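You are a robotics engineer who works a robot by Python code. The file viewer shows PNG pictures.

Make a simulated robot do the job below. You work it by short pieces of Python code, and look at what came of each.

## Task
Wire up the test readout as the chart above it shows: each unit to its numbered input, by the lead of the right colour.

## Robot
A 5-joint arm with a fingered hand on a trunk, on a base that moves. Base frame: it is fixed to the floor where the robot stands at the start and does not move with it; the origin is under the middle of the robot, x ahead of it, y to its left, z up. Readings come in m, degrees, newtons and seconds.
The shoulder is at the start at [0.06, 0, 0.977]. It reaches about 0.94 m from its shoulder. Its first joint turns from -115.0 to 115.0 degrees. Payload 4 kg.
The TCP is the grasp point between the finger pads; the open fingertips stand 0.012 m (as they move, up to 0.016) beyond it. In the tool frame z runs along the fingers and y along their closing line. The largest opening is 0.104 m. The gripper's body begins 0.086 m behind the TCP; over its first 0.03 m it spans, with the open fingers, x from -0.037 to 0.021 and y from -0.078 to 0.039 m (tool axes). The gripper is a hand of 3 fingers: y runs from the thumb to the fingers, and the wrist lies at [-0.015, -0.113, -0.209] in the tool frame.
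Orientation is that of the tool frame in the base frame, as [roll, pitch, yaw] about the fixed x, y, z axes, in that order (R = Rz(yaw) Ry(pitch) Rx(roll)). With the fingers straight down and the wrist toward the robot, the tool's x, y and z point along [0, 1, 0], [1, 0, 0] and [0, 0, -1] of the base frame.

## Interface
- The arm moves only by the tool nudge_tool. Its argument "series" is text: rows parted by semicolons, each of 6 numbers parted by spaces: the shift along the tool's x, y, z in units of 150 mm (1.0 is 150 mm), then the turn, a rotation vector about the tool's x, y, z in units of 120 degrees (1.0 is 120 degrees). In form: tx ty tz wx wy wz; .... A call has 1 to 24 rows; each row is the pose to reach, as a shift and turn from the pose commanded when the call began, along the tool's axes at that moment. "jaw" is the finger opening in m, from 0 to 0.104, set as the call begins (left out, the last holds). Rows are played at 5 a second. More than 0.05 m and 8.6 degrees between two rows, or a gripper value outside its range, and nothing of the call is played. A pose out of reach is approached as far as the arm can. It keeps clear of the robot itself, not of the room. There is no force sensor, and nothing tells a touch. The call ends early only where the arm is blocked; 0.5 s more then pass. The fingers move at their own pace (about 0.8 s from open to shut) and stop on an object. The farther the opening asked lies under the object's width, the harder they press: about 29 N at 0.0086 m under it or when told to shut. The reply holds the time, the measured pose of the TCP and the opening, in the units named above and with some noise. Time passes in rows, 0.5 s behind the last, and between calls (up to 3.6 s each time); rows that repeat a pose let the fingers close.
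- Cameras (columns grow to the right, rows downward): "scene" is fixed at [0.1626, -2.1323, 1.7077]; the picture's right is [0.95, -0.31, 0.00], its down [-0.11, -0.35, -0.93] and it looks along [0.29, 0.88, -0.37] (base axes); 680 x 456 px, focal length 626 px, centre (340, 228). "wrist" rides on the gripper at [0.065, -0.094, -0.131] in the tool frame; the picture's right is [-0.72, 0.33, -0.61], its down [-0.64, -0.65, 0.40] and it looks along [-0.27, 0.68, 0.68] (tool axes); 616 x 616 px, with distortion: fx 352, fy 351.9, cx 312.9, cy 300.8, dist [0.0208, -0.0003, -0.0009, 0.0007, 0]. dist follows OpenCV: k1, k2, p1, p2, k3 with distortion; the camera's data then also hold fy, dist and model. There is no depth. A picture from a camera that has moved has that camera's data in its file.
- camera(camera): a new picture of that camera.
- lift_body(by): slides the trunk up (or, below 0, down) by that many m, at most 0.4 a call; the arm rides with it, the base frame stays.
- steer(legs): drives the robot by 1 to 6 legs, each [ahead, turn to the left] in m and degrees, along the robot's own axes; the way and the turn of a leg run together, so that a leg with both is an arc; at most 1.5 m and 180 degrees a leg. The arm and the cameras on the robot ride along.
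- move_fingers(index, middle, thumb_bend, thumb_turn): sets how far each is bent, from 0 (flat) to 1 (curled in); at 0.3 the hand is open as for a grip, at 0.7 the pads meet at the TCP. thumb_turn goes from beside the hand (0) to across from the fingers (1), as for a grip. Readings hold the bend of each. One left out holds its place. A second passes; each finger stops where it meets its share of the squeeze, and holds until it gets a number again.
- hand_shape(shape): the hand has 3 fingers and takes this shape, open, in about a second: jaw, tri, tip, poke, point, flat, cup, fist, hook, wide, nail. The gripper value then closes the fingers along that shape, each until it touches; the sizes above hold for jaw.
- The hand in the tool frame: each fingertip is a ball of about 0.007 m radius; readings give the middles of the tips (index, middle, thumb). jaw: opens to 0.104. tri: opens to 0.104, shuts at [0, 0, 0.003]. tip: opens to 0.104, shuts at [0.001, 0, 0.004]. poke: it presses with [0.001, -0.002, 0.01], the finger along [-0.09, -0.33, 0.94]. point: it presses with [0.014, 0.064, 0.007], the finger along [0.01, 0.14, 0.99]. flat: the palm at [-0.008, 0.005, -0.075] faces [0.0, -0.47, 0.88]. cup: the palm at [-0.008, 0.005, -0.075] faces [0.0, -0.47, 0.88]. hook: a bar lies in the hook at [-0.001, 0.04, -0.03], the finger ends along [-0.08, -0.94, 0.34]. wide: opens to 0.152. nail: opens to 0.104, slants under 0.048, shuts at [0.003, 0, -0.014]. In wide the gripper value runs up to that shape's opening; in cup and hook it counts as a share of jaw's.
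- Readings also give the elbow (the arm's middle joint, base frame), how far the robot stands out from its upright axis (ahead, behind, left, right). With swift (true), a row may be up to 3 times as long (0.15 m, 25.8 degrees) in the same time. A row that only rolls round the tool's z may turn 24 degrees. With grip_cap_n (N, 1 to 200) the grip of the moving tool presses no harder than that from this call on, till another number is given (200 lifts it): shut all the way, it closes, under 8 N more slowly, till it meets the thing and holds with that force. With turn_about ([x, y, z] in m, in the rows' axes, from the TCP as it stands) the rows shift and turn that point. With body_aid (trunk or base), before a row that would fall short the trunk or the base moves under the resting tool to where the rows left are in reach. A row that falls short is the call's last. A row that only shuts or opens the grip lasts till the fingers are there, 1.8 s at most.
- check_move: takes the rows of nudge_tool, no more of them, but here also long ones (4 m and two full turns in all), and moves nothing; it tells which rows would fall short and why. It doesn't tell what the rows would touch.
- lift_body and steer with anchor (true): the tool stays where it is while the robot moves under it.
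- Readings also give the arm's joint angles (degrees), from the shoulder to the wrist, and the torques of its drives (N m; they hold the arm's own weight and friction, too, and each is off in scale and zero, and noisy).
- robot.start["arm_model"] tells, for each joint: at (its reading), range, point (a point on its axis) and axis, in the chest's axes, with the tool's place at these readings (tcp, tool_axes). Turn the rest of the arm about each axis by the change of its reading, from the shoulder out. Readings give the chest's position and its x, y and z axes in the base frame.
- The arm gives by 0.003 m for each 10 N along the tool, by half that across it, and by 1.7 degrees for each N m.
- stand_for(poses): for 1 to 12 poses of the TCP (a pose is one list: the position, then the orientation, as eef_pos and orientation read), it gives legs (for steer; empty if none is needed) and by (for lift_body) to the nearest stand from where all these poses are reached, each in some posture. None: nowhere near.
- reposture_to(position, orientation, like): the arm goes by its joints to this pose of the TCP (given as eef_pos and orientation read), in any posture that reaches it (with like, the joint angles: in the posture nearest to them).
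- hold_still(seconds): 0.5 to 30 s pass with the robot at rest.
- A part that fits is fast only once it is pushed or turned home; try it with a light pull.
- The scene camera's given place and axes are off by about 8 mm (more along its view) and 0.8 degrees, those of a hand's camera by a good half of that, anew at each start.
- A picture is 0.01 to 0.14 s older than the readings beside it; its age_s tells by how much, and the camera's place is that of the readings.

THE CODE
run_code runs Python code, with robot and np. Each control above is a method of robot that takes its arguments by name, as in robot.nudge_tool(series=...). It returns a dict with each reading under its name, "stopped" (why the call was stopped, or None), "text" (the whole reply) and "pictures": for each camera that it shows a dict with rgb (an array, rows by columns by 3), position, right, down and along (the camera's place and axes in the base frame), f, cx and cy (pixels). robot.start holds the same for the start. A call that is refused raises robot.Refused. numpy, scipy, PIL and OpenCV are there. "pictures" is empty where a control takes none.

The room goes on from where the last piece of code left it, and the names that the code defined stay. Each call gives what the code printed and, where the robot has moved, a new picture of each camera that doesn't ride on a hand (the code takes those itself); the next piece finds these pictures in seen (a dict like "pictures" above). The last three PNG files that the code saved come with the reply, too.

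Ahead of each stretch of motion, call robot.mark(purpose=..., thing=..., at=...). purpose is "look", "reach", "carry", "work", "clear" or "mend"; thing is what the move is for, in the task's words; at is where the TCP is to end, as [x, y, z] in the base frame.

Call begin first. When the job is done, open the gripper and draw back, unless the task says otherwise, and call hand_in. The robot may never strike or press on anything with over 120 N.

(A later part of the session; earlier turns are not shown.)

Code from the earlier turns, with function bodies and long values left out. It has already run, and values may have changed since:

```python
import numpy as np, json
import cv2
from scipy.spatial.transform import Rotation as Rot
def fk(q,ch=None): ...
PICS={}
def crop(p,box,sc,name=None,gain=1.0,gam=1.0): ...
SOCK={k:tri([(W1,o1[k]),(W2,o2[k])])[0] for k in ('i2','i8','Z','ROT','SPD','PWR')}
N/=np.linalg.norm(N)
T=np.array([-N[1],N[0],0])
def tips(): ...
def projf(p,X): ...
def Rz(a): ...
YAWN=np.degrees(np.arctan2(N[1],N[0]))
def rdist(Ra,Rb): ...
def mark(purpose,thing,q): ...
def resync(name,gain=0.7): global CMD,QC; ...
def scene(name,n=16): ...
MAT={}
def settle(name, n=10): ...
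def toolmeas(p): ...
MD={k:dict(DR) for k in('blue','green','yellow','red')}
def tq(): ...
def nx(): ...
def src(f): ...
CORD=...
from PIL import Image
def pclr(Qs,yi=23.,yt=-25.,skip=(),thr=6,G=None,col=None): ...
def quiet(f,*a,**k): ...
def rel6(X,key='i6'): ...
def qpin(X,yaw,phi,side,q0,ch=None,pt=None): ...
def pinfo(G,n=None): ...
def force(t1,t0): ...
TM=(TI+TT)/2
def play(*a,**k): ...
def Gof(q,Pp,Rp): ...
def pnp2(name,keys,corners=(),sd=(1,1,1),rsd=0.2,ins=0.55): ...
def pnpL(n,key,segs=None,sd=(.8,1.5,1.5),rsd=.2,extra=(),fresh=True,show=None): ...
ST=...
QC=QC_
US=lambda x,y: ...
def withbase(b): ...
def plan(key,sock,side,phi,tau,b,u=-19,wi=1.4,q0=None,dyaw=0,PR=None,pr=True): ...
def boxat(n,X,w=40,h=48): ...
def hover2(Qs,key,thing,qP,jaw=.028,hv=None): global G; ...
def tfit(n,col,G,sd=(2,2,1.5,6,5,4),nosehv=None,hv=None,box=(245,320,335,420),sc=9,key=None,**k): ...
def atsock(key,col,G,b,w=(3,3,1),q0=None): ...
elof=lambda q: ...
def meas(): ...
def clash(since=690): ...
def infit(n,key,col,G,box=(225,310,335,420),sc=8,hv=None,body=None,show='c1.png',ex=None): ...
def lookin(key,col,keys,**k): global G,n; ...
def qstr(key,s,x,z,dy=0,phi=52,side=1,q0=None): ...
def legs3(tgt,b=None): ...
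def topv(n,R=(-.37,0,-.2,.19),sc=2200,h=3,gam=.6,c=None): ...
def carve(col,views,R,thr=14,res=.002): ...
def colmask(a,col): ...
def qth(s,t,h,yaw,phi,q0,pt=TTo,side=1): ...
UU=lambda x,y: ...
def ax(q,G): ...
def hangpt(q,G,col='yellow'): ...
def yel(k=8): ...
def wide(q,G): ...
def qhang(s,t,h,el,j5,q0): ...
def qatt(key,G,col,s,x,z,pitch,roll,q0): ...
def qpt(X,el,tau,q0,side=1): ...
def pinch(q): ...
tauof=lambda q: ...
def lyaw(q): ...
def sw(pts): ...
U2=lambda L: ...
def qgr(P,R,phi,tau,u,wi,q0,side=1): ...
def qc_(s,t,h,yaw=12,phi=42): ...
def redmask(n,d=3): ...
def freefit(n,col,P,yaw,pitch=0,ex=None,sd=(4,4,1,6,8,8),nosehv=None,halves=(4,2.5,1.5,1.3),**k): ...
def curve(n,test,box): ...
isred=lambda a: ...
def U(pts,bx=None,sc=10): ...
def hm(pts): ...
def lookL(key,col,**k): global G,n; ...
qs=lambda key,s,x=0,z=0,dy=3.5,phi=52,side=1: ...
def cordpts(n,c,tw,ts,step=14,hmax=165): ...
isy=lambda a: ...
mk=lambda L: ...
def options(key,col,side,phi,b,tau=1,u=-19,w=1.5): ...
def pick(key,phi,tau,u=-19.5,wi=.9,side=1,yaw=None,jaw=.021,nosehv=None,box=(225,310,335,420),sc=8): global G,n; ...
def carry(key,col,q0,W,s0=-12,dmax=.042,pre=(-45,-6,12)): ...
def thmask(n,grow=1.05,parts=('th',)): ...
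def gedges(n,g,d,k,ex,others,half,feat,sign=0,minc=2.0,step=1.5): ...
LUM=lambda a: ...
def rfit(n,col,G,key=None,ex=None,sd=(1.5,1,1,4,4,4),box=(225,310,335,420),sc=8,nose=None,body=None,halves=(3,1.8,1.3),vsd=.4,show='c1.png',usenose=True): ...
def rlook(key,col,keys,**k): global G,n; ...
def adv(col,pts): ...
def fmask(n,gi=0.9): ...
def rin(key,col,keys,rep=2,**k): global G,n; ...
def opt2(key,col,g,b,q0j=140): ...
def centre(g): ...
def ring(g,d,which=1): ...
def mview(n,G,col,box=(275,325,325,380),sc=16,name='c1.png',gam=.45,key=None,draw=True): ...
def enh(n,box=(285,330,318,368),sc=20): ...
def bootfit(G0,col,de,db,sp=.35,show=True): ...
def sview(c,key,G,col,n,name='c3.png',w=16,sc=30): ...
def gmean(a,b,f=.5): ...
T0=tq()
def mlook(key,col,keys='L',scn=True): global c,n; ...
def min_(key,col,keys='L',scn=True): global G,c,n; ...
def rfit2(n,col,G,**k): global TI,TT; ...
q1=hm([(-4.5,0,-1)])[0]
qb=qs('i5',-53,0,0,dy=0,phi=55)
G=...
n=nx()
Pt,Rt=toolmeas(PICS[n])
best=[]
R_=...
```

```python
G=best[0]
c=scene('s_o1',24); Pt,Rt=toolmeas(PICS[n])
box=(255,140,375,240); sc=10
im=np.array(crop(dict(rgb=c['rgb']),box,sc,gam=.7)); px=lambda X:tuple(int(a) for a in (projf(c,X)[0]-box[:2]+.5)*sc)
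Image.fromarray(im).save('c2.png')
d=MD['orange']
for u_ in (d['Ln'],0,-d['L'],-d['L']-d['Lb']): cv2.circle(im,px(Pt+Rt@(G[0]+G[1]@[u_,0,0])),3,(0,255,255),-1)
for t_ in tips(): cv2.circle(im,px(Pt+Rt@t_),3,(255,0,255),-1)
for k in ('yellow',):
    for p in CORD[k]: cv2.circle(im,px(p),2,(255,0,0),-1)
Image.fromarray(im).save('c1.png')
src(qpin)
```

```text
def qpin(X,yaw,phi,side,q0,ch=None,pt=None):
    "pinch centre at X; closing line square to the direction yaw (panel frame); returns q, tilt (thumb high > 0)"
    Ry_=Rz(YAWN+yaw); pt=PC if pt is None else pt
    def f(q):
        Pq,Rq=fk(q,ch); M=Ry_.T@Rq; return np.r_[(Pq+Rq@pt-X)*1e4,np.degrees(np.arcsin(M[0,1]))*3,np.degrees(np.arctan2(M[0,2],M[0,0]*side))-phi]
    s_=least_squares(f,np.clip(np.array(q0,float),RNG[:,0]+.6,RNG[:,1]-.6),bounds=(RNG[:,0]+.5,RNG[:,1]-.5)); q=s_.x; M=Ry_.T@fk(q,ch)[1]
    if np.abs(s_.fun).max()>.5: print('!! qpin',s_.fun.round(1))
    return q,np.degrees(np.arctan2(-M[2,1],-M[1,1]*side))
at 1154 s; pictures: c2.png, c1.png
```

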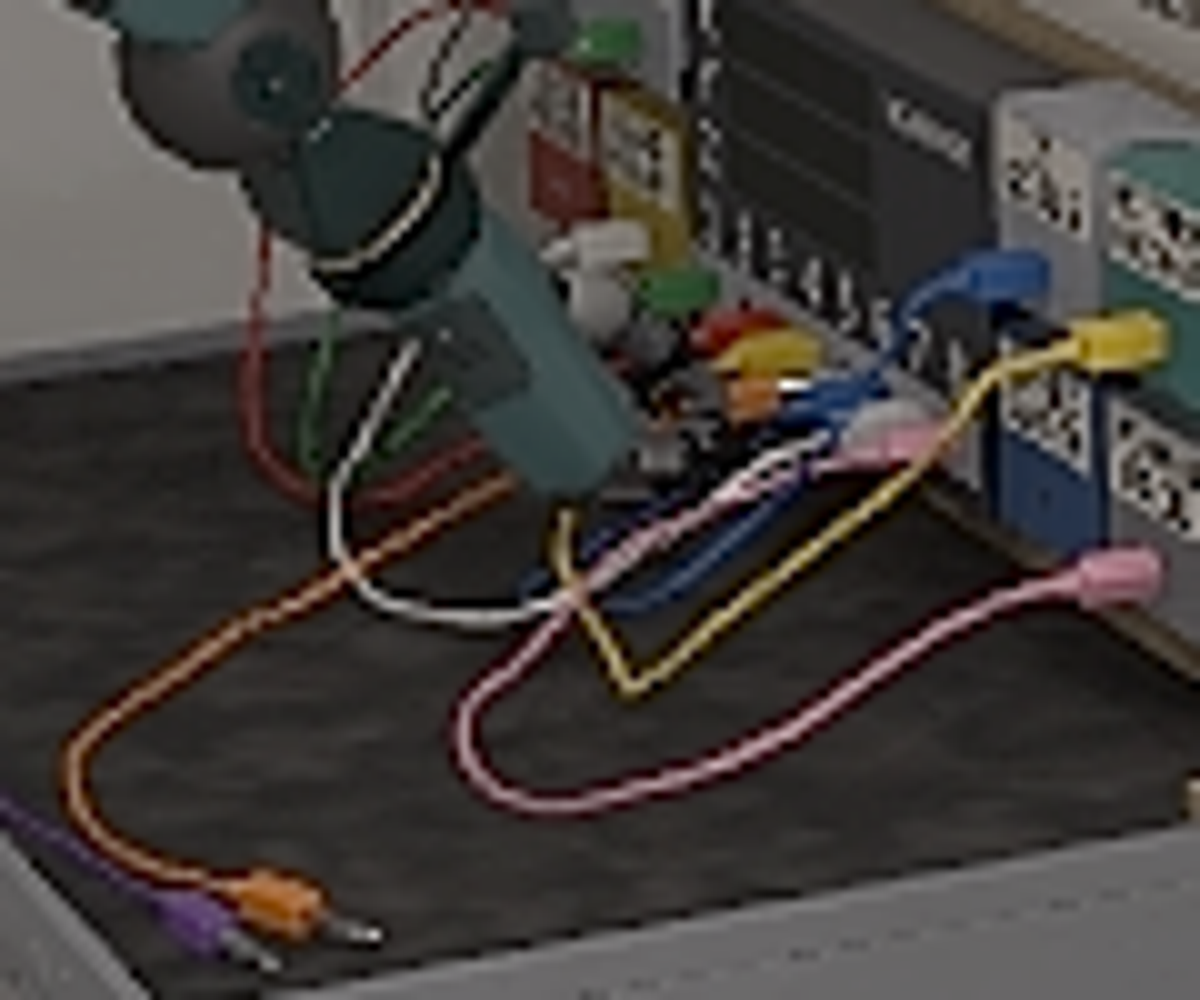

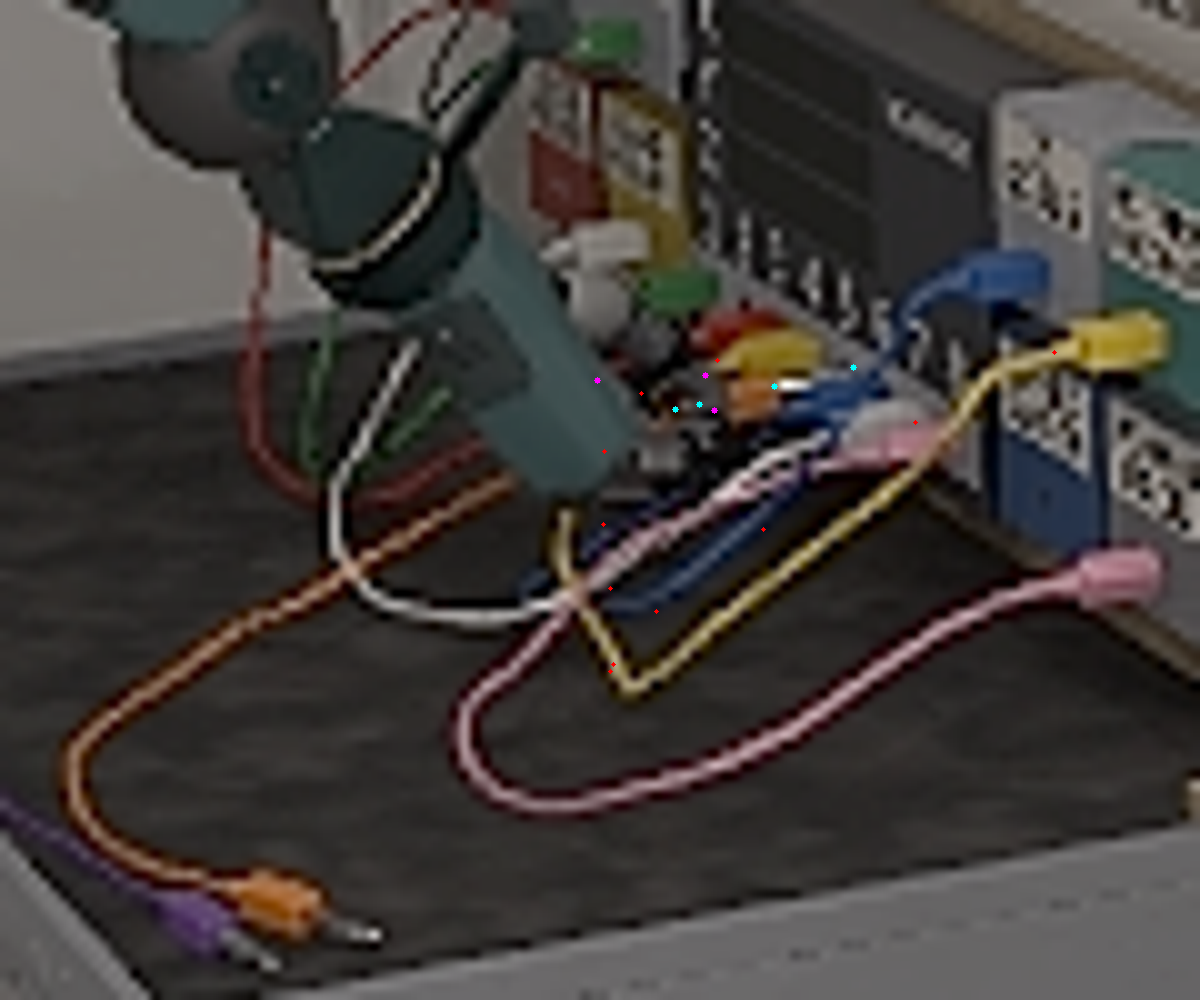

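```python
def pw(G,n): 
    Pt,Rt=toolmeas(PICS[n]); return Pt+Rt@G[0],Rt@G[1]
Pp,Rp=pw(G,n); resync(n,1)
X=Pp+Rp@[-.0338,0,0]+[0,0,-.0008]; print(rel6(X,'i5').round(1))
qg,tilt=qpin(X,-4,53,1,QC,pt=TM); print(qg.round(1),tilt,QC.round(1)); pinfo(Gof(qg,Pp,Rp))
for q in (QC,qg):
    P,R=fk(q); print([rel6(P+R@(np.array(a)/1000),'i5').round(0).tolist() for a in ((-11,-6,-30),(-15,19,-33),(-18,28,-75))], [c_[:3] for c_ in pclr([q],19,-20,skip=tuple(MAT),thr=4)])
```

```text
[-58.9 -11.5 -10.4]
[-62.3  48.6  97.9  -7.3 144.6] 61.71836158566145 [-61.1  47.7  97.6  -6.6 139.8]
tau -27.2  phi 42.4 skew -4.5 index [-34.1  -7.3   5.7] thumb [-33.7   4.8  -0.1]
[[-88.0, 5.0, 9.0], [-92.0, 17.0, -13.0], [-128.0, 40.0, -9.0]] [(-3.7, 'idx1', '~blue i6'), (-0.9, 'mid3', '~yellow'), (-0.2, 'idx2', '~blue i6'), (0.7, 'mid2', '~yellow')]
[[-93.0, -7.0, -0.0], [-98.0, 4.0, -23.0], [-135.0, 26.0, -20.0]] [(-8.9, 'mid2', '~yellow'), (-6.4, 'mid3', '~yellow'), (-3.4, 'idx2', '~blue i6'), (-2.4, 'idx1', '~blue i6'), (1.4, 'th1', '~yellow'), (1.7, 'idx3', '~yellow'), (3.7, 'idx2', '~yellow')]
at 1154 s; pictures: none, as the robot has not moved
```

```python
for dy in (-10,-4,3,10):
  for ph in (38,44,50):
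    qg,tilt=qpin(X,dy,ph,1,QC,pt=TM); P,R=fk(qg)
    g=Gof(qg,Pp,Rp); Rr=g[1].T
    print(dy,ph,qg.round(0),'tilt %.0f'%tilt,'skew %.0f'%np.degrees(np.arcsin(Rr[0,1])),[rel6(P+R@(np.array(a)/1000),'i5').round(0).tolist() for a in ((-15,19,-33),(-18,28,-75))], [c_[:3] for c_ in pclr([qg],18,-19,skip=tuple(MAT),thr=3)])
```

```text
-10 38 [-62.  48.  91.   9. 136.] tilt 54 skew -7 [[-97.0, 9.0, -15.0], [-131.0, 34.0, -4.0]] [(-7.3, 'mid3', '~yellow'), (-6.3, 'mid2', '~yellow'), (-1.3, 'th1', '~yellow'), (-0.9, 'idx2', '~blue i6'), (-0.7, 'idx1', '~blue i6')]
-10 44 [-62.  48.  95.   1. 142.] tilt 59 skew -7 [[-99.0, 5.0, -19.0], [-134.0, 28.0, -12.0]] [(-9.6, 'mid3', '~yellow'), (-8.9, 'mid2', '~yellow'), (-1.6, 'idx2', '~blue i6'), (-0.9, 'idx1', '~blue i6'), (0.1, 'th1', '~yellow')]
-10 50 [-63.  49.  98.  -6. 149.] tilt 65 skew -8 [[-99.0, 1.0, -23.0], [-137.0, 20.0, -21.0]] [(-7.0, 'mid2', '~yellow'), (-5.0, 'mid3', '~yellow'), (-2.0, 'idx2', '~blue i6'), (-1.5, 'idx3', '~yellow'), (-0.9, 'idx1', '~blue i6'), (0.5, 'idx2', '~yellow'), (1.7, 'th1', '~yellow')]
-4 38 [-61.  49.  90.  11. 128.] tilt 50 skew -2 [[-95.0, 13.0, -13.0], [-125.0, 41.0, -0.0]] [(-3.4, 'mid3', '~yellow'), (-2.5, 'th1', '~yellow'), (-2.4, 'mid2', '~yellow'), (-1.2, 'idx1', '~blue i6'), (-1.2, 'idx2', '~blue i6')]
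-4 44 [-62.  48.  94.   3. 134.] tilt 54 skew -3 [[-97.0, 10.0, -17.0], [-130.0, 36.0, -8.0]] [(-8.4, 'mid3', '~yellow'), (-7.4, 'mid2', '~yellow'), (-1.9, 'idx2', '~blue i6'), (-1.4, 'idx1', '~blue i6'), (-1.3, 'th1', '~yellow')]
-4 50 [-62.  48.  97.  -4. 141.] tilt 59 skew -4 [[-98.0, 6.0, -21.0], [-134.0, 29.0, -16.0]] [(-10.1, 'mid2', '~yellow'), (-9.2, 'mid3', '~yellow'), (-2.5, 'idx2', '~blue i6'), (-1.6, 'idx1', '~blue i6'), (0.1, 'th1', '~yellow')]
3 38 [-61.  49.  89.  13. 120.] tilt 46 skew 3 [[-92.0, 18.0, -11.0], [-118.0, 48.0, 4.0]] [(-3.4, 'th1', '~yellow'), (-1.7, 'idx2', '~blue i6'), (-1.4, 'idx1', '~blue i6'), (1.8, 'mid3', '~yellow'), (2.8, 'mid2', '~yellow')]
3 44 [-61.  48.  93.   5. 125.] tilt 49 skew 2 [[-94.0, 15.0, -15.0], [-124.0, 44.0, -3.0]] [(-3.3, 'mid3', '~yellow'), (-2.6, 'th1', '~yellow'), (-2.3, 'mid2', '~yellow'), (-2.2, 'idx2', '~blue i6'), (-1.8, 'idx1', '~blue i6')]
3 50 [-62.  48.  96.  -2. 131.] tilt 53 skew 1 [[-95.0, 12.0, -19.0], [-128.0, 38.0, -11.0]] [(-8.3, 'mid3', '~yellow'), (-6.9, 'mid2', '~yellow'), (-2.8, 'idx2', '~blue i6'), (-2.1, 'idx1', '~blue i6'), (-1.5, 'th1', '~yellow')]
10 38 [-61.  49.  88.  13. 111.] tilt 42 skew 9 [[-88.0, 22.0, -9.0], [-111.0, 54.0, 8.0]] [(-4.4, 'th1', '~yellow'), (-2.0, 'idx2', '~blue i6'), (-1.5, 'idx1', '~blue i6')]
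10 44 [-61.  48.  92.   6. 116.] tilt 44 skew 9 [[-90.0, 19.0, -13.0], [-117.0, 50.0, 1.0]] [(-3.8, 'th1', '~yellow'), (-2.5, 'idx2', '~blue i6'), (-1.9, 'idx1', '~blue i6'), (2.4, 'mid3', '~yellow')]
10 50 [-61.  48.  95.  -1. 122.] tilt 47 skew 7 [[-92.0, 17.0, -17.0], [-122.0, 46.0, -7.0]] [(-3.0, 'idx2', '~blue i6'), (-3.0, 'th1', '~yellow'), (-2.4, 'idx1', '~blue i6'), (-2.4, 'mid3', '~yellow'), (-1.2, 'mid2', '~yellow')]
at 1154 s; pictures: none, as the robot has not moved
```

```python
qg,tilt=qpin(X,6,47,1,QC,pt=TM)
Pc,Rc=fk(QC); Xc=Pc+Rc@TM
qm,_=qpin(Xc+.3*(X-Xc)-N*.004,2,52,1,QC,pt=TM)
mark('mend','orange plug, grip again at its boot',qg)
play([QC,qm,qg],jaw=.021,cap=6.5)
n=nx(); settle(n); print('force',force(tq(),T0),ST['finger_gap'],tips().round(4).tolist()); pnp2(n,('i2',),sd=(1,1,1),rsd=.25)
Pt,Rt=toolmeas(PICS[n]); G=(Rt.T@(Pp-Pt),Rt.T@Rp)
for i in range(3): G=infit(n,'i5','orange',G,ex=fmask(n,1.1),box=(190,300,330,420),sc=8)
crop(PICS[n],(150,220,420,490),4,gam=.6).save('c3.png')
```

```text
Traceback (most recent call last):
  File "code923", line 5, in <module>
    play([QC,qm,qg],jaw=.021,cap=6.5)
    ~~~~^^^^^^^^^^^^^^^^^^^^^^^^^^^^^
  File "code625", line 2, in play
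    guard(); r=_play0(*a,**k)
               ~~~~~~^^^^^^^^
  File "code22", line 43, in play
    r=upd(robot.nudge_tool(series=rows_from(part,*CMD),**kw)); CMD=part[-1]; QC=Qs[n-1]; Qs=Qs[n:]
          ~~~~~~~~~~~~~~~~^^^^^^^^^^^^^^^^^^^^^^^^^^^^^^^^^^
Refused: row 3 steps farther than a row can; nothing moved
at 1154 s; pictures: scene
```

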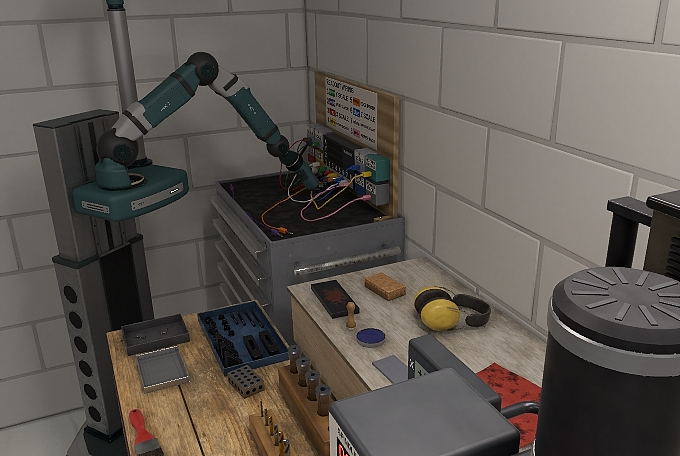

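```python
Qs=[qpin(Xc+f*(X-Xc)-N*b,6*h,55-8*h,1,QC,pt=TM)[0] for f,b,h in ((0,.0005,.1),(.15,.003,.4),(.6,.002,.75),(1,0,1))]
print([round(rdist(fk(a)[1],fk(b)[1]),1) for a,b in zip([QC]+Qs,Qs)])
play(Qs,jaw=.021,cap=6.5)
n=nx(); settle(n); print('force',force(tq(),T0),ST['finger_gap'],tips().round(4).tolist()); pnp2(n,('i2',),sd=(1,1,1),rsd=.25)
Pt,Rt=toolmeas(PICS[n]); G=(Rt.T@(Pp-Pt),Rt.T@Rp)
for i in range(3): G=infit(n,'i5','orange',G,ex=fmask(n,1.1),box=(190,300,330,420),sc=8)
crop(PICS[n],(150,220,420,490),4,gam=.6).save('c3.png')
```

```text
[np.float64(1.7), np.float64(5.3), np.float64(5.8), np.float64(3.9)]
t 1155.0 rows 4 stopped None | err mm [ 1.  -0.2 -0.2] deg [0.03 0.16 0.03] | q [-61.3  48.3  93.8   2.3 124.3] gap 0.0218
settled after 4
force [-2.6 -0.1  3.8] 0.0218 [[0.0, 0.0179, 0.004], [-0.0091, -0.0039, -0.0487], [-0.0001, -0.0182, 0.0036]]
pnp [-0.01  0.07  0.05  0.   -0.    0.01] res px [-0.  0.]
depth,yaw,pitch,roll [  4.3  -8.5 -10.7  93.2] sd [0.2 0.4 1.  0.7] off [-0.01 -0.03] n 104 cost 11.3 TCP [-60.   -9.  -10.2]
tau -43.0  phi 29.0 skew 1.2 index [-33.7 -14.1   9.5] thumb [-34.8  12.5 -14.9]
depth,yaw,pitch,roll [  4.3  -8.5 -11.2  93.3] sd [0.2 0.4 1.  0.7] off [ 0.06 -0.  ] n 104 cost 10.2 TCP [-60.   -9.  -10.2]
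tau -43.1  phi 28.7 skew 0.9 index [-33.8 -13.7   9.6] thumb [-34.7  12.9 -14.8]
depth,yaw,pitch,roll [  4.3  -8.6 -11.1  93.5] sd [0.2 0.4 1.  0.7] off [ 0.05 -0.  ] n 104 cost 10.0 TCP [-60.   -9.  -10.2]
tau -43.3  phi 28.7 skew 1.0 index [-33.8 -13.7   9.6] thumb [-34.7  12.8 -14.9]
at 1155 s; pictures: scene, c1.png, c3.png
```

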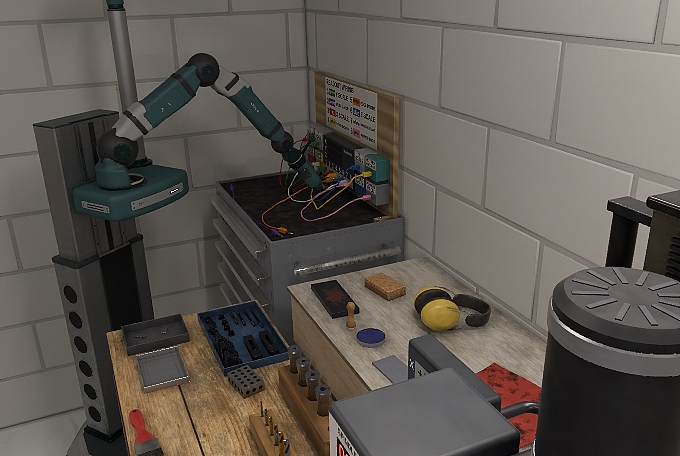

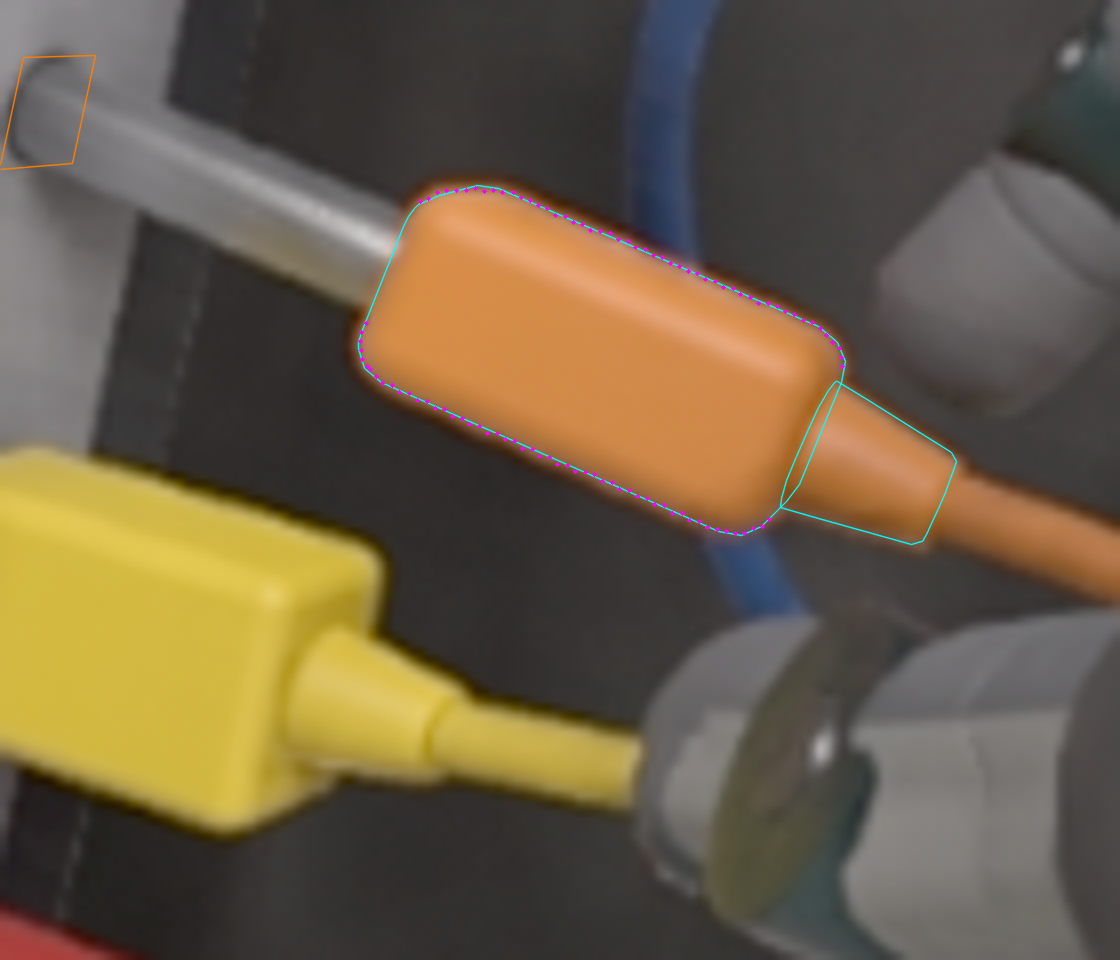

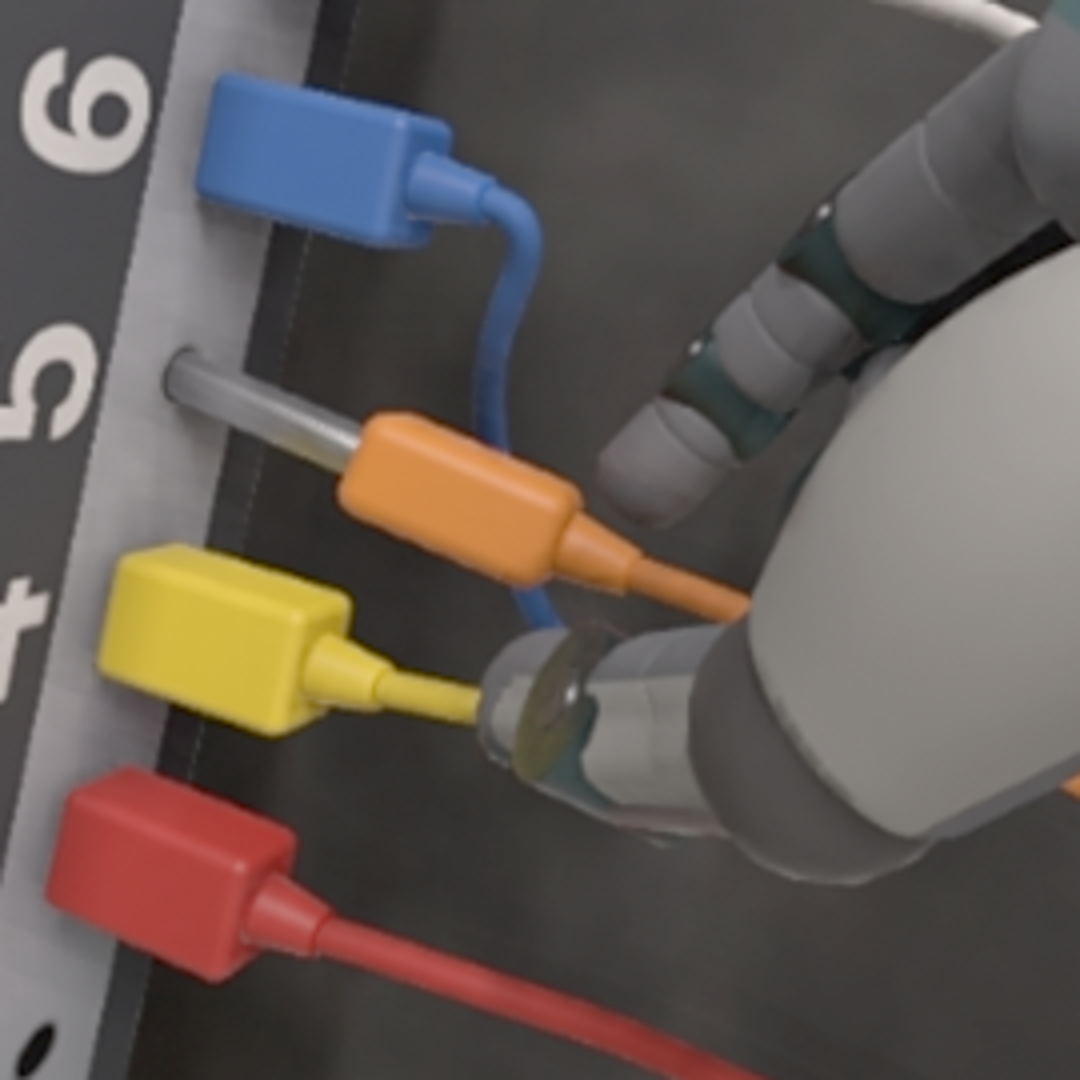

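```python
Pp,Rp=pw(G,n); resync(n,1)
X=Pp+Rp@[-.0342,0,0]; print(rel6(X,'i5').round(1))
qg=qpin(X,5,48,1,QC,pt=TM)[0]
play([qg],jaw=.021,cap=6.5); play([qg],jaw=0,cap=6.5)
n=nx(); settle(n); print('force',force(tq(),T0),ST['finger_gap'],tips().round(4).tolist()); pnp2(n,('i2',),sd=(1,1,1),rsd=.25)
Pt,Rt=toolmeas(PICS[n]); G=(Rt.T@(Pp-Pt),Rt.T@Rp)
for i in range(2): G=infit(n,'i5','orange',G,ex=fmask(n,1.1),box=(180,290,330,410),sc=7)
```

```text
[-57.9  -8.8 -11.5]
t 1155.7 rows 1 stopped None | err mm [-1.3  0.4  0.8] deg [0.07 0.03 0.02] | q [-61.2  48.1  94.9   0.6 126.4] gap 0.0218
t 1157.0 rows 1 stopped None | err mm [-1.2  0.4  0.9] deg [ 0.14 -0.02  0.02] | q [-61.2  48.1  94.9   0.6 126.4] gap 0.0
force [-1.9  0.2  2.6] 0.0 [[0.0021, 0.0064, 0.004], [-0.0092, -0.0039, -0.0485], [0.0002, -0.0104, 0.0034]]
pnp [-0.12 -0.25 -0.31 -0.03  0.02 -0.01] res px [ 0.01 -0.  ]
depth,yaw,pitch,roll [ 4.8 -7.2 -7.9 88.1] sd [0.4 0.6 1.7 1. ] off [0.13 0.01] n 99 cost 10.5 TCP [-61.7  -6.8 -10.4]
tau -37.0  phi 33.6 skew 1.7 index [-33.7  -8.1   3.1] thumb [-36.1   4.9  -7.4]
depth,yaw,pitch,roll [ 4.7 -7.  -7.5 87.8] sd [0.4 0.6 1.7 1.1] off [0.15 0.02] n 98 cost 8.1 TCP [-61.7  -6.8 -10.4]
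tau -36.8  phi 34.0 skew 1.9 index [-33.5  -8.6   2.9] thumb [-36.    4.5  -7.5]
at 1157 s; pictures: scene, c1.png
```

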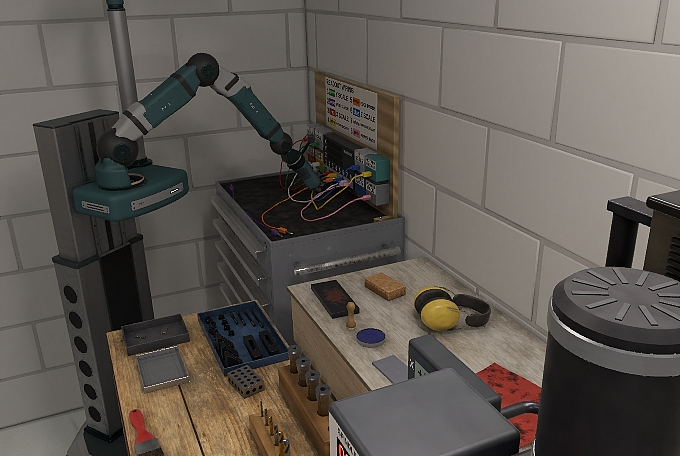

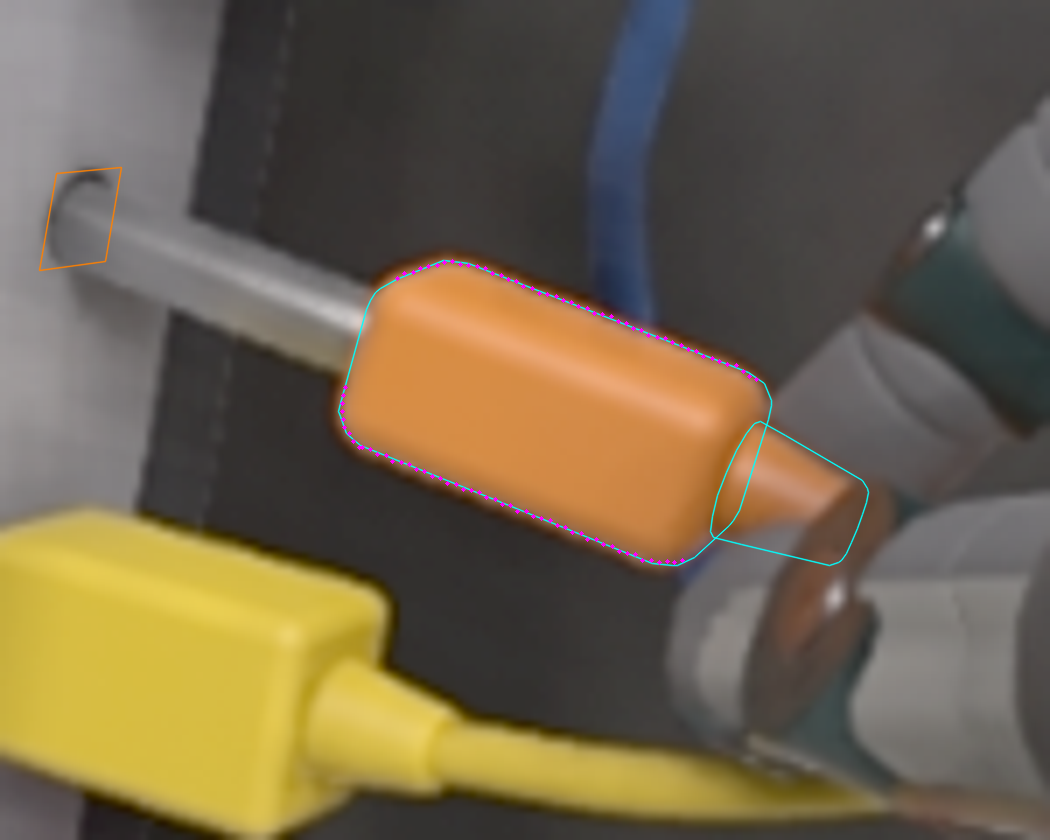

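```python
resync(n,1); pb=G[0]+G[1]@[-.0345,0,0]; print(pb*1000); Pc,Rc=fk(QC); print(rel6(Pc+Rc@pb,'i5').round(1))
qb=lambda key,dep,x,z,dy,ph:qpin(SOCK[key]+N*(dep-64.3)/1000-T*x/1000+[0,0,z/1000],dy,ph,1,QC,pt=pb)[0]
mark('work','orange plug into input 5',qb('i5',29.8,0,0,2,53))
play([qb('i5',5.3,-3.3,-3.8,3.5,50.5),qb('i5',6.5,0,0,2,53),qb('i5',10,0,0.3,2,53)],jaw=0,cap=9)
n=nx(); settle(n); print('force',force(tq(),T0),ST['finger_gap'],tips().round(4).tolist()); pnp2(n,('i2',),sd=(1,1,1),rsd=.25)
Pt,Rt=toolmeas(PICS[n]); R_=Rz(YAWN)@Rot.from_euler('ZYX',[0,0,90],degrees=True).as_matrix(); G=(Rt.T@(SOCK['i5']-N*.0198-Pt),Rt.T@R_)
for i in range(3): G=infit(n,'i5','orange',G,ex=fmask(n,1.1),box=(180,290,330,410),sc=7)
```

```text
[ 3.1189 -2.2704  1.2894]
[-58.6  -7.4  -7.7]
t 1158.1 rows 3 stopped None | err mm [-0.2 -0.   1.2] deg [-0.09  0.11  0.11] | q [-61.   47.6  96.7  -4.  134.8] gap 0.0
settled after 3
force [-2.9  0.2  1.3] 0.0 [[0.0016, 0.0061, 0.0054], [-0.0096, -0.003, -0.0584], [0.0006, -0.0092, 0.0032]]
pnp [-0.02 -0.05 -0.06 -0.01  0.   -0.  ] res px [ 0. -0.]
depth,yaw,pitch,roll [10.6  0.3 -0.4 94. ] sd [0.6 0.6 1.7 1. ] off [-0.16 -0.06] n 88 cost 5.6 TCP [-57.3   0.1  -2. ]
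tau -38.6  phi 51.2 skew 0.6 index [-32.9  -7.7   1.9] thumb [-35.4   4.6  -7.2]
depth,yaw,pitch,roll [10.5  0.3 -0.3 94.2] sd [0.6 0.6 1.7 1. ] off [-0.15 -0.05] n 88 cost 4.6 TCP [-57.3   0.1  -2. ]
tau -38.8  phi 51.3 skew 0.7 index [-32.8  -7.8   1.9] thumb [-35.3   4.5  -7.2]
depth,yaw,pitch,roll [10.5  0.4 -0.  94.3] sd [0.6 0.6 1.7 1. ] off [-0.16 -0.06] n 88 cost 4.9 TCP [-57.3   0.1  -2. ]
tau -38.9  phi 51.5 skew 0.9 index [-32.7  -8.    1.8] thumb [-35.3   4.2  -7.3]
at 1158 s; pictures: scene, c1.png
```

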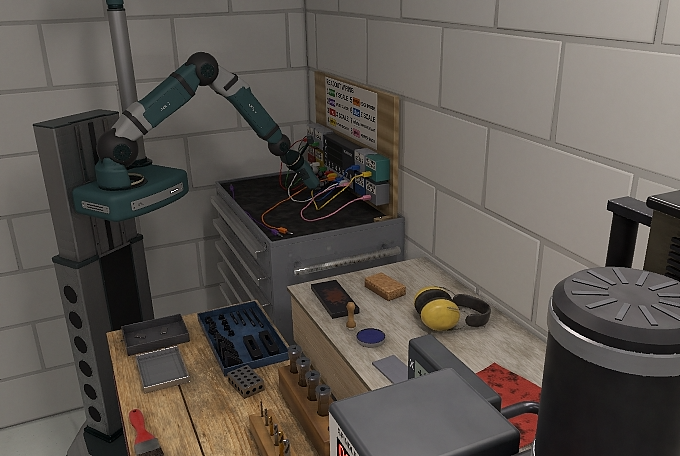

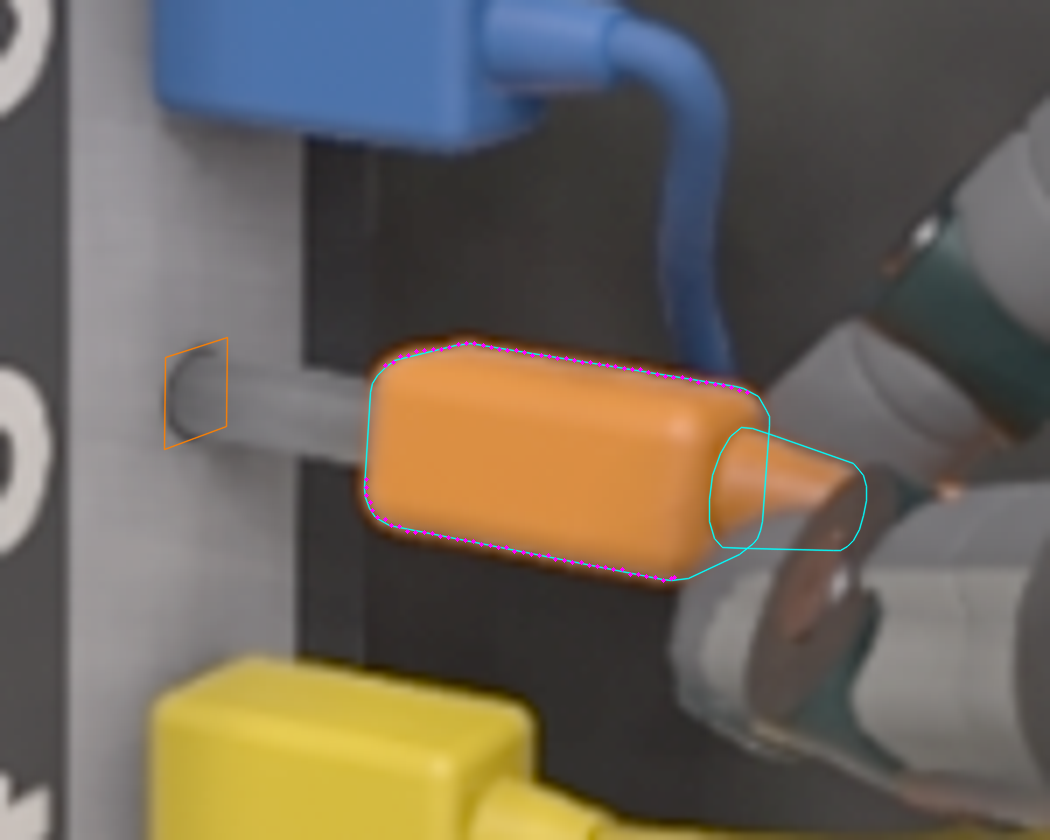

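```python
def jin(key,col,keys,box=(180,290,330,410),sc=7,rep=3):
    global G,n
    n=nx(); settle(n); print('force',force(tq(),T0),ST['finger_gap'],tips().round(4).tolist())
    if keys=='L': pnpL(n,key)
    else: pnp2(n,keys,sd=(1,1,1),rsd=.25)
    for i in range(rep-1): G=quiet(infit,n,key,col,G,ex=fmask(n,1.1),show=None)
    G=infit(n,key,col,G,ex=fmask(n,1.1),box=box,sc=sc)
play(hm([(5,-.3,0),(10,-.6,0)]),jaw=0,cap=11)
jin('i5','orange',('i2',))
```

```text
t 1159.0 rows 2 stopped None | err mm [-5.6 -0.8 -3.7] deg [-0.23  0.82  0.15] | q [-61.   48.8  94.8  -2.5 134.8] gap 0.0
settled after 2
force [-10.9   0.3  -9.5] 0.0 [[0.01, 0.0011, 0.0043], [-0.0083, -0.002, -0.0594], [0.0002, -0.0084, 0.0026]]
pnp [-0.03 -0.7  -0.72 -0.07  0.03 -0.04] res px [ 0.01 -0.02]
depth,yaw,pitch,roll [19.2  2.   2.1 73.5] sd [0.3 0.3 0.9 1.3] off [-0.25 -0.14] n 94 cost 5.0 TCP [-52.7  -0.4  -7.6]
tau -18.3  phi 53.6 skew 1.0 index [-32.3  -7.5   0.5] thumb [-39.7  -0.7  -9. ]
at 1159 s; pictures: scene, c1.png
```

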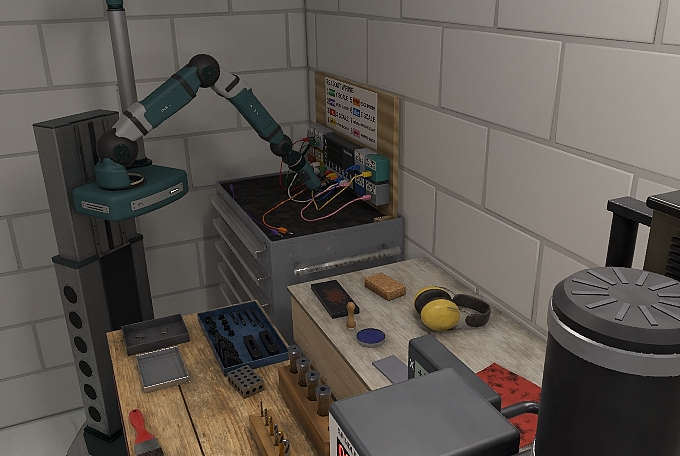

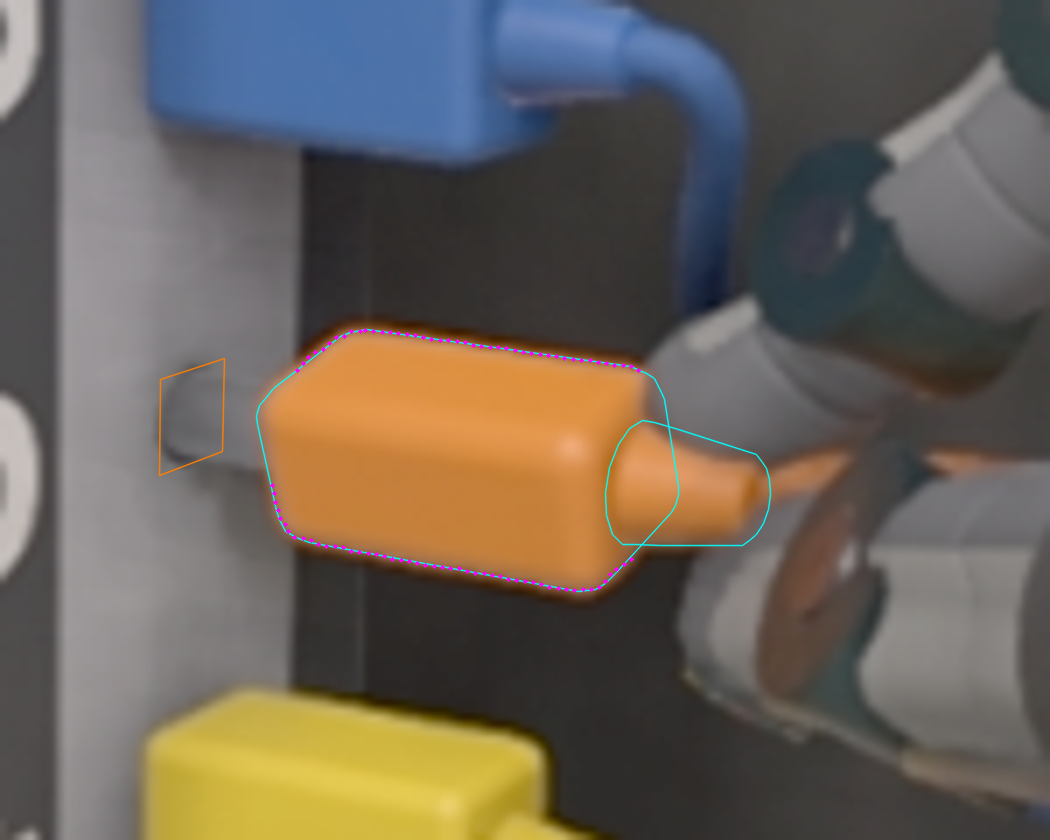

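```python
Pp,Rp=pw(G,n)
for ph in (54,58,62):
    for dy in (0,5):
        q=qpin(SOCK['i5']-N*.022,dy,ph,1,QC,pt=TM); print(ph,dy,q[0].round(0),round(q[1]),[c_[:3] for c_ in pclr([q[0]],11,-11,skip=tuple(MAT),thr=4) if c_[2][0]!='~'])
q1=hm([(-5,0,-3)])[0]
play([q1,q1],jaw=.021,cap=6.5)
n=nx(); settle(n); print('force',force(tq(),T0),ST['finger_gap'],tips().round(4).tolist()); pnp2(n,('i2',),sd=(1,1,1),rsd=.25)
Pt,Rt=toolmeas(PICS[n]); G=(Rt.T@(Pp-Pt),Rt.T@Rp)
for i in range(3): G=infit(n,'i5','orange',G,ex=fmask(n,1.1),box=(180,290,330,420),sc=7)
```

```text
54 0 [-61.  51.  89.  -1. 138.] 58 [(-1.0, 'idx2', 'in i6'), (0.1, 'idx1', 'in i6')]
54 5 [-60.  51.  89.  -0. 131.] 53 [(-3.2, 'idx2', 'in i6'), (-2.1, 'idx1', 'in i6')]
58 0 [-61.  51.  91.  -5. 143.] 61 [(0.5, 'idx2', 'in i6'), (1.6, 'idx1', 'in i6')]
58 5 [-61.  51.  90.  -4. 136.] 56 [(-1.9, 'idx2', 'in i6'), (-0.8, 'idx1', 'in i6')]
62 0 [-61.  52.  92.  -9. 149.] 65 [(2.4, 'idx2', 'in i6'), (3.5, 'idx1', 'in i6')]
62 5 [-61.  52.  92.  -8. 141.] 60 [(-0.3, 'idx2', 'in i6'), (0.8, 'idx1', 'in i6')]
t 1160.0 rows 2 stopped None | err mm [0.2 0.5 1.8] deg [-0.14 -0.02  0.16] | q [-61.   48.5  95.3  -3.6 134.8] gap 0.0205
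force [-2.   0.3  2.9] 0.0205 [[-0.0004, 0.0178, 0.0046], [-0.0075, -0.0057, -0.0492], [-0.0002, -0.0187, 0.0031]]
pnp [ 0.34 -0.39 -0.12 -0.01  0.01 -0.06] res px [-0.01 -0.01]
depth,yaw,pitch,roll [19.3  1.1  1.  75.5] sd [0.3 0.4 0.9 1.2] off [-0.2  -0.16] n 99 cost 5.5 TCP [-51.7   0.   -4.7]
tau -20.2  phi 52.7 skew 1.4 index [-37.2 -22.7   0.7] thumb [-39.1  11.9 -10.8]
depth,yaw,pitch,roll [19.3  1.1  0.8 75.1] sd [0.3 0.4 0.9 1.2] off [-0.17 -0.16] n 99 cost 5.2 TCP [-51.7   0.   -4.7]
tau -19.8  phi 52.6 skew 1.2 index [-37.3 -22.5   0.6] thumb [-39.1  12.1 -10.7]
depth,yaw,pitch,roll [19.5  0.8  0.  74.3] sd [0.3 0.4 0.9 1.3] off [-0.17 -0.15] n 100 cost 6.0 TCP [-51.7   0.   -4.7]
tau -19.0  phi 52.0 skew 0.7 index [-37.7 -22.    0.8] thumb [-39.2  12.9 -10.1]
at 1160 s; pictures: scene, c1.png
```

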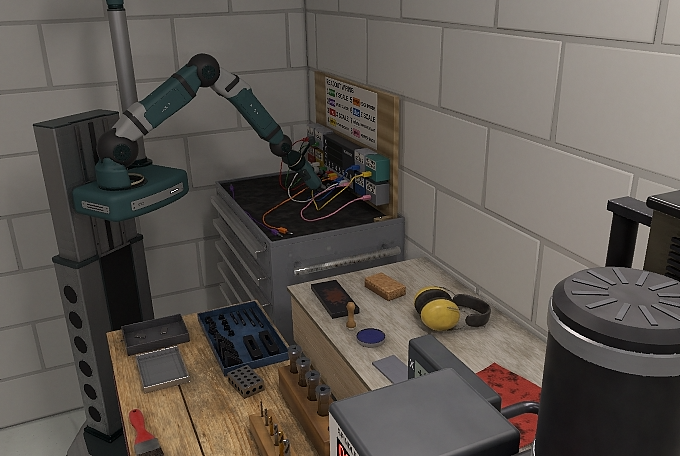

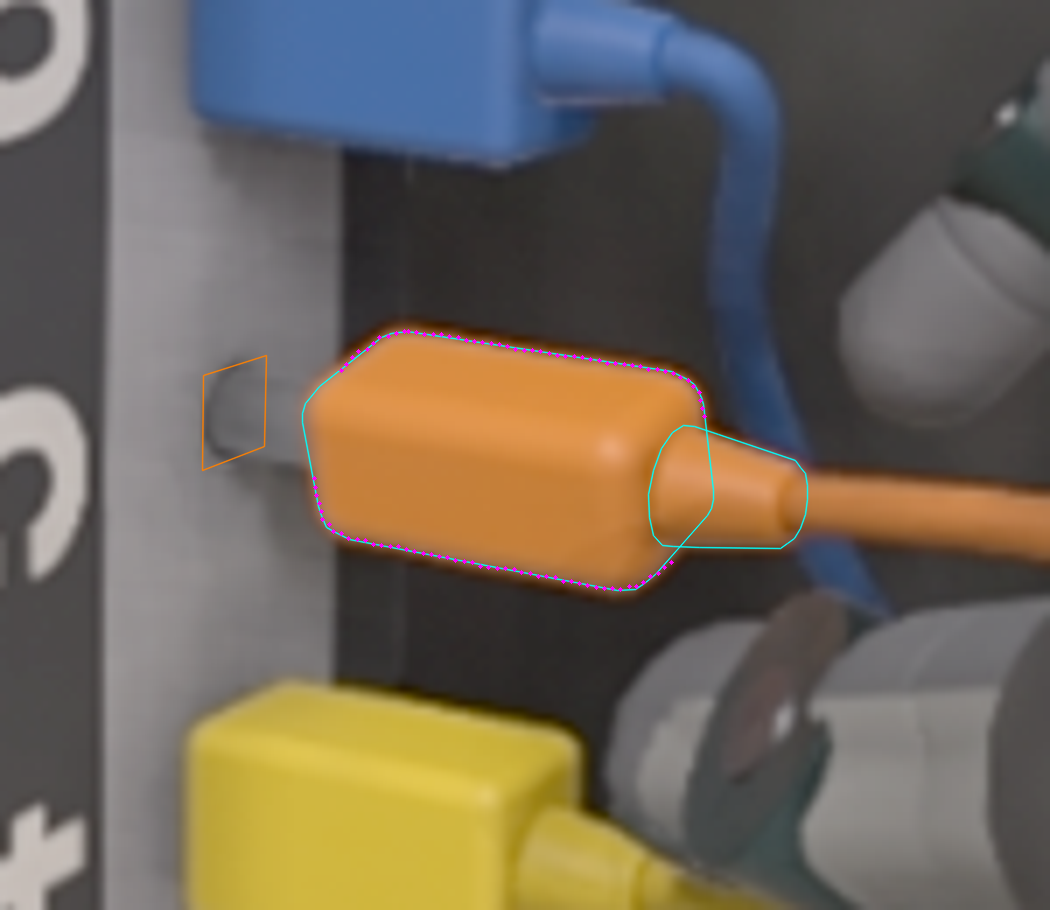

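```python
Pp,Rp=pw(G,n); resync(n,1)
qA=qpin(SOCK['i5']-N*.043+[0,0,-.0015]+T*.0005,1,56.5,1,QC,pt=TM)[0]; qB=qpin(SOCK['i5']-N*.037,0.5,60,1,qA,pt=TM)[0]; qC=qpin(SOCK['i5']-N*.033,0,62,1,qB,pt=TM)[0]
print([round(rdist(fk(a)[1],fk(b)[1]),1) for a,b in zip([QC,qA,qB],[qA,qB,qC])],[c_[:3] for c_ in pclr([qA,qB,qC],16,-17,skip=tuple(MAT),thr=4)])
mark('work','orange plug, push home in input 5',qpin(SOCK['i5']-N*.022,0,62,1,qB,pt=TM)[0])
play([qA,qB,qC],jaw=.02,cap=6.5); play([qC],jaw=0,cap=10)
n=nx(); settle(n); print('force',force(tq(),T0),ST['finger_gap'],tips().round(4).tolist()); pnp2(n,('i2',),sd=(1,1,1),rsd=.25)
Pt,Rt=toolmeas(PICS[n]); G=(Rt.T@(Pp-Pt),Rt.T@Rp)
for i in range(3): G=infit(n,'i5','orange',G,ex=fmask(n,1.1),box=(200,290,340,420),sc=7)
```

```text
[np.float64(5.8), np.float64(5.4), np.float64(3.5)] [(-8.3, 'idx2', '~blue i6'), (-5.2, 'idx1', '~blue i6'), (-3.7, 'mid3', '~yellow'), (-0.2, 'mid3', '~blue i6'), (-0.2, 'palmM', '~yellow'), (0.8, 'mid2', '~blue i6'), (3.1, 'idx3', '~white')]
t 1161.1 rows 3 stopped None | err mm [-1.3 -0.3 -0.8] deg [-0.05 -0.17  0.18] | q [-61.4  50.4  95.2 -11.  148.7] gap 0.0194
t 1162.5 rows 1 stopped None | err mm [-1.  -0.3 -0.7] deg [-0.07 -0.14  0.12] | q [-61.4  50.4  95.1 -10.9 148.7] gap 0.0048
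settled after 2
force [-1.7  0.1 -0.1] 0.0048 [[0.002, 0.0104, 0.0049], [-0.0096, -0.003, -0.0523], [0.0, -0.0131, 0.0027]]
pnp [ 0.46 -0.13  0.26  0.03 -0.01 -0.05] res px [-0.01 -0.  ]
depth,yaw,pitch,roll [19.2 -0.8 -2.7 69.9] sd [0.5 1.  2.1 2.1] off [ 0.01 -0.02] n 45 cost 4.8 TCP [-36.8   1.4  -1. ]
tau -4.6  phi 60.2 skew -2.0 index [-21.3 -10.5   2.2] thumb [-23.4  12.9  -0.3]
depth,yaw,pitch,roll [19.2 -0.9 -2.9 68. ] sd [0.4 1.  2.1 2.3] off [ 0.01 -0.  ] n 45 cost 2.1 TCP [-36.8   1.4  -1. ]
tau -2.8  phi 60.0 skew -2.1 index [-21.3 -10.5   2. ] thumb [-23.3  13.    0.2]
depth,yaw,pitch,roll [19.2 -1.  -3.  67.3] sd [0.4 1.  2.1 2.3] off [0.02 0.  ] n 45 cost 1.8 TCP [-36.8   1.4  -1. ]
tau -2.1  phi 59.8 skew -2.2 index [-21.4 -10.5   1.9] thumb [-23.4  13.    0.4]
at 1162 s; pictures: scene, c1.png
```

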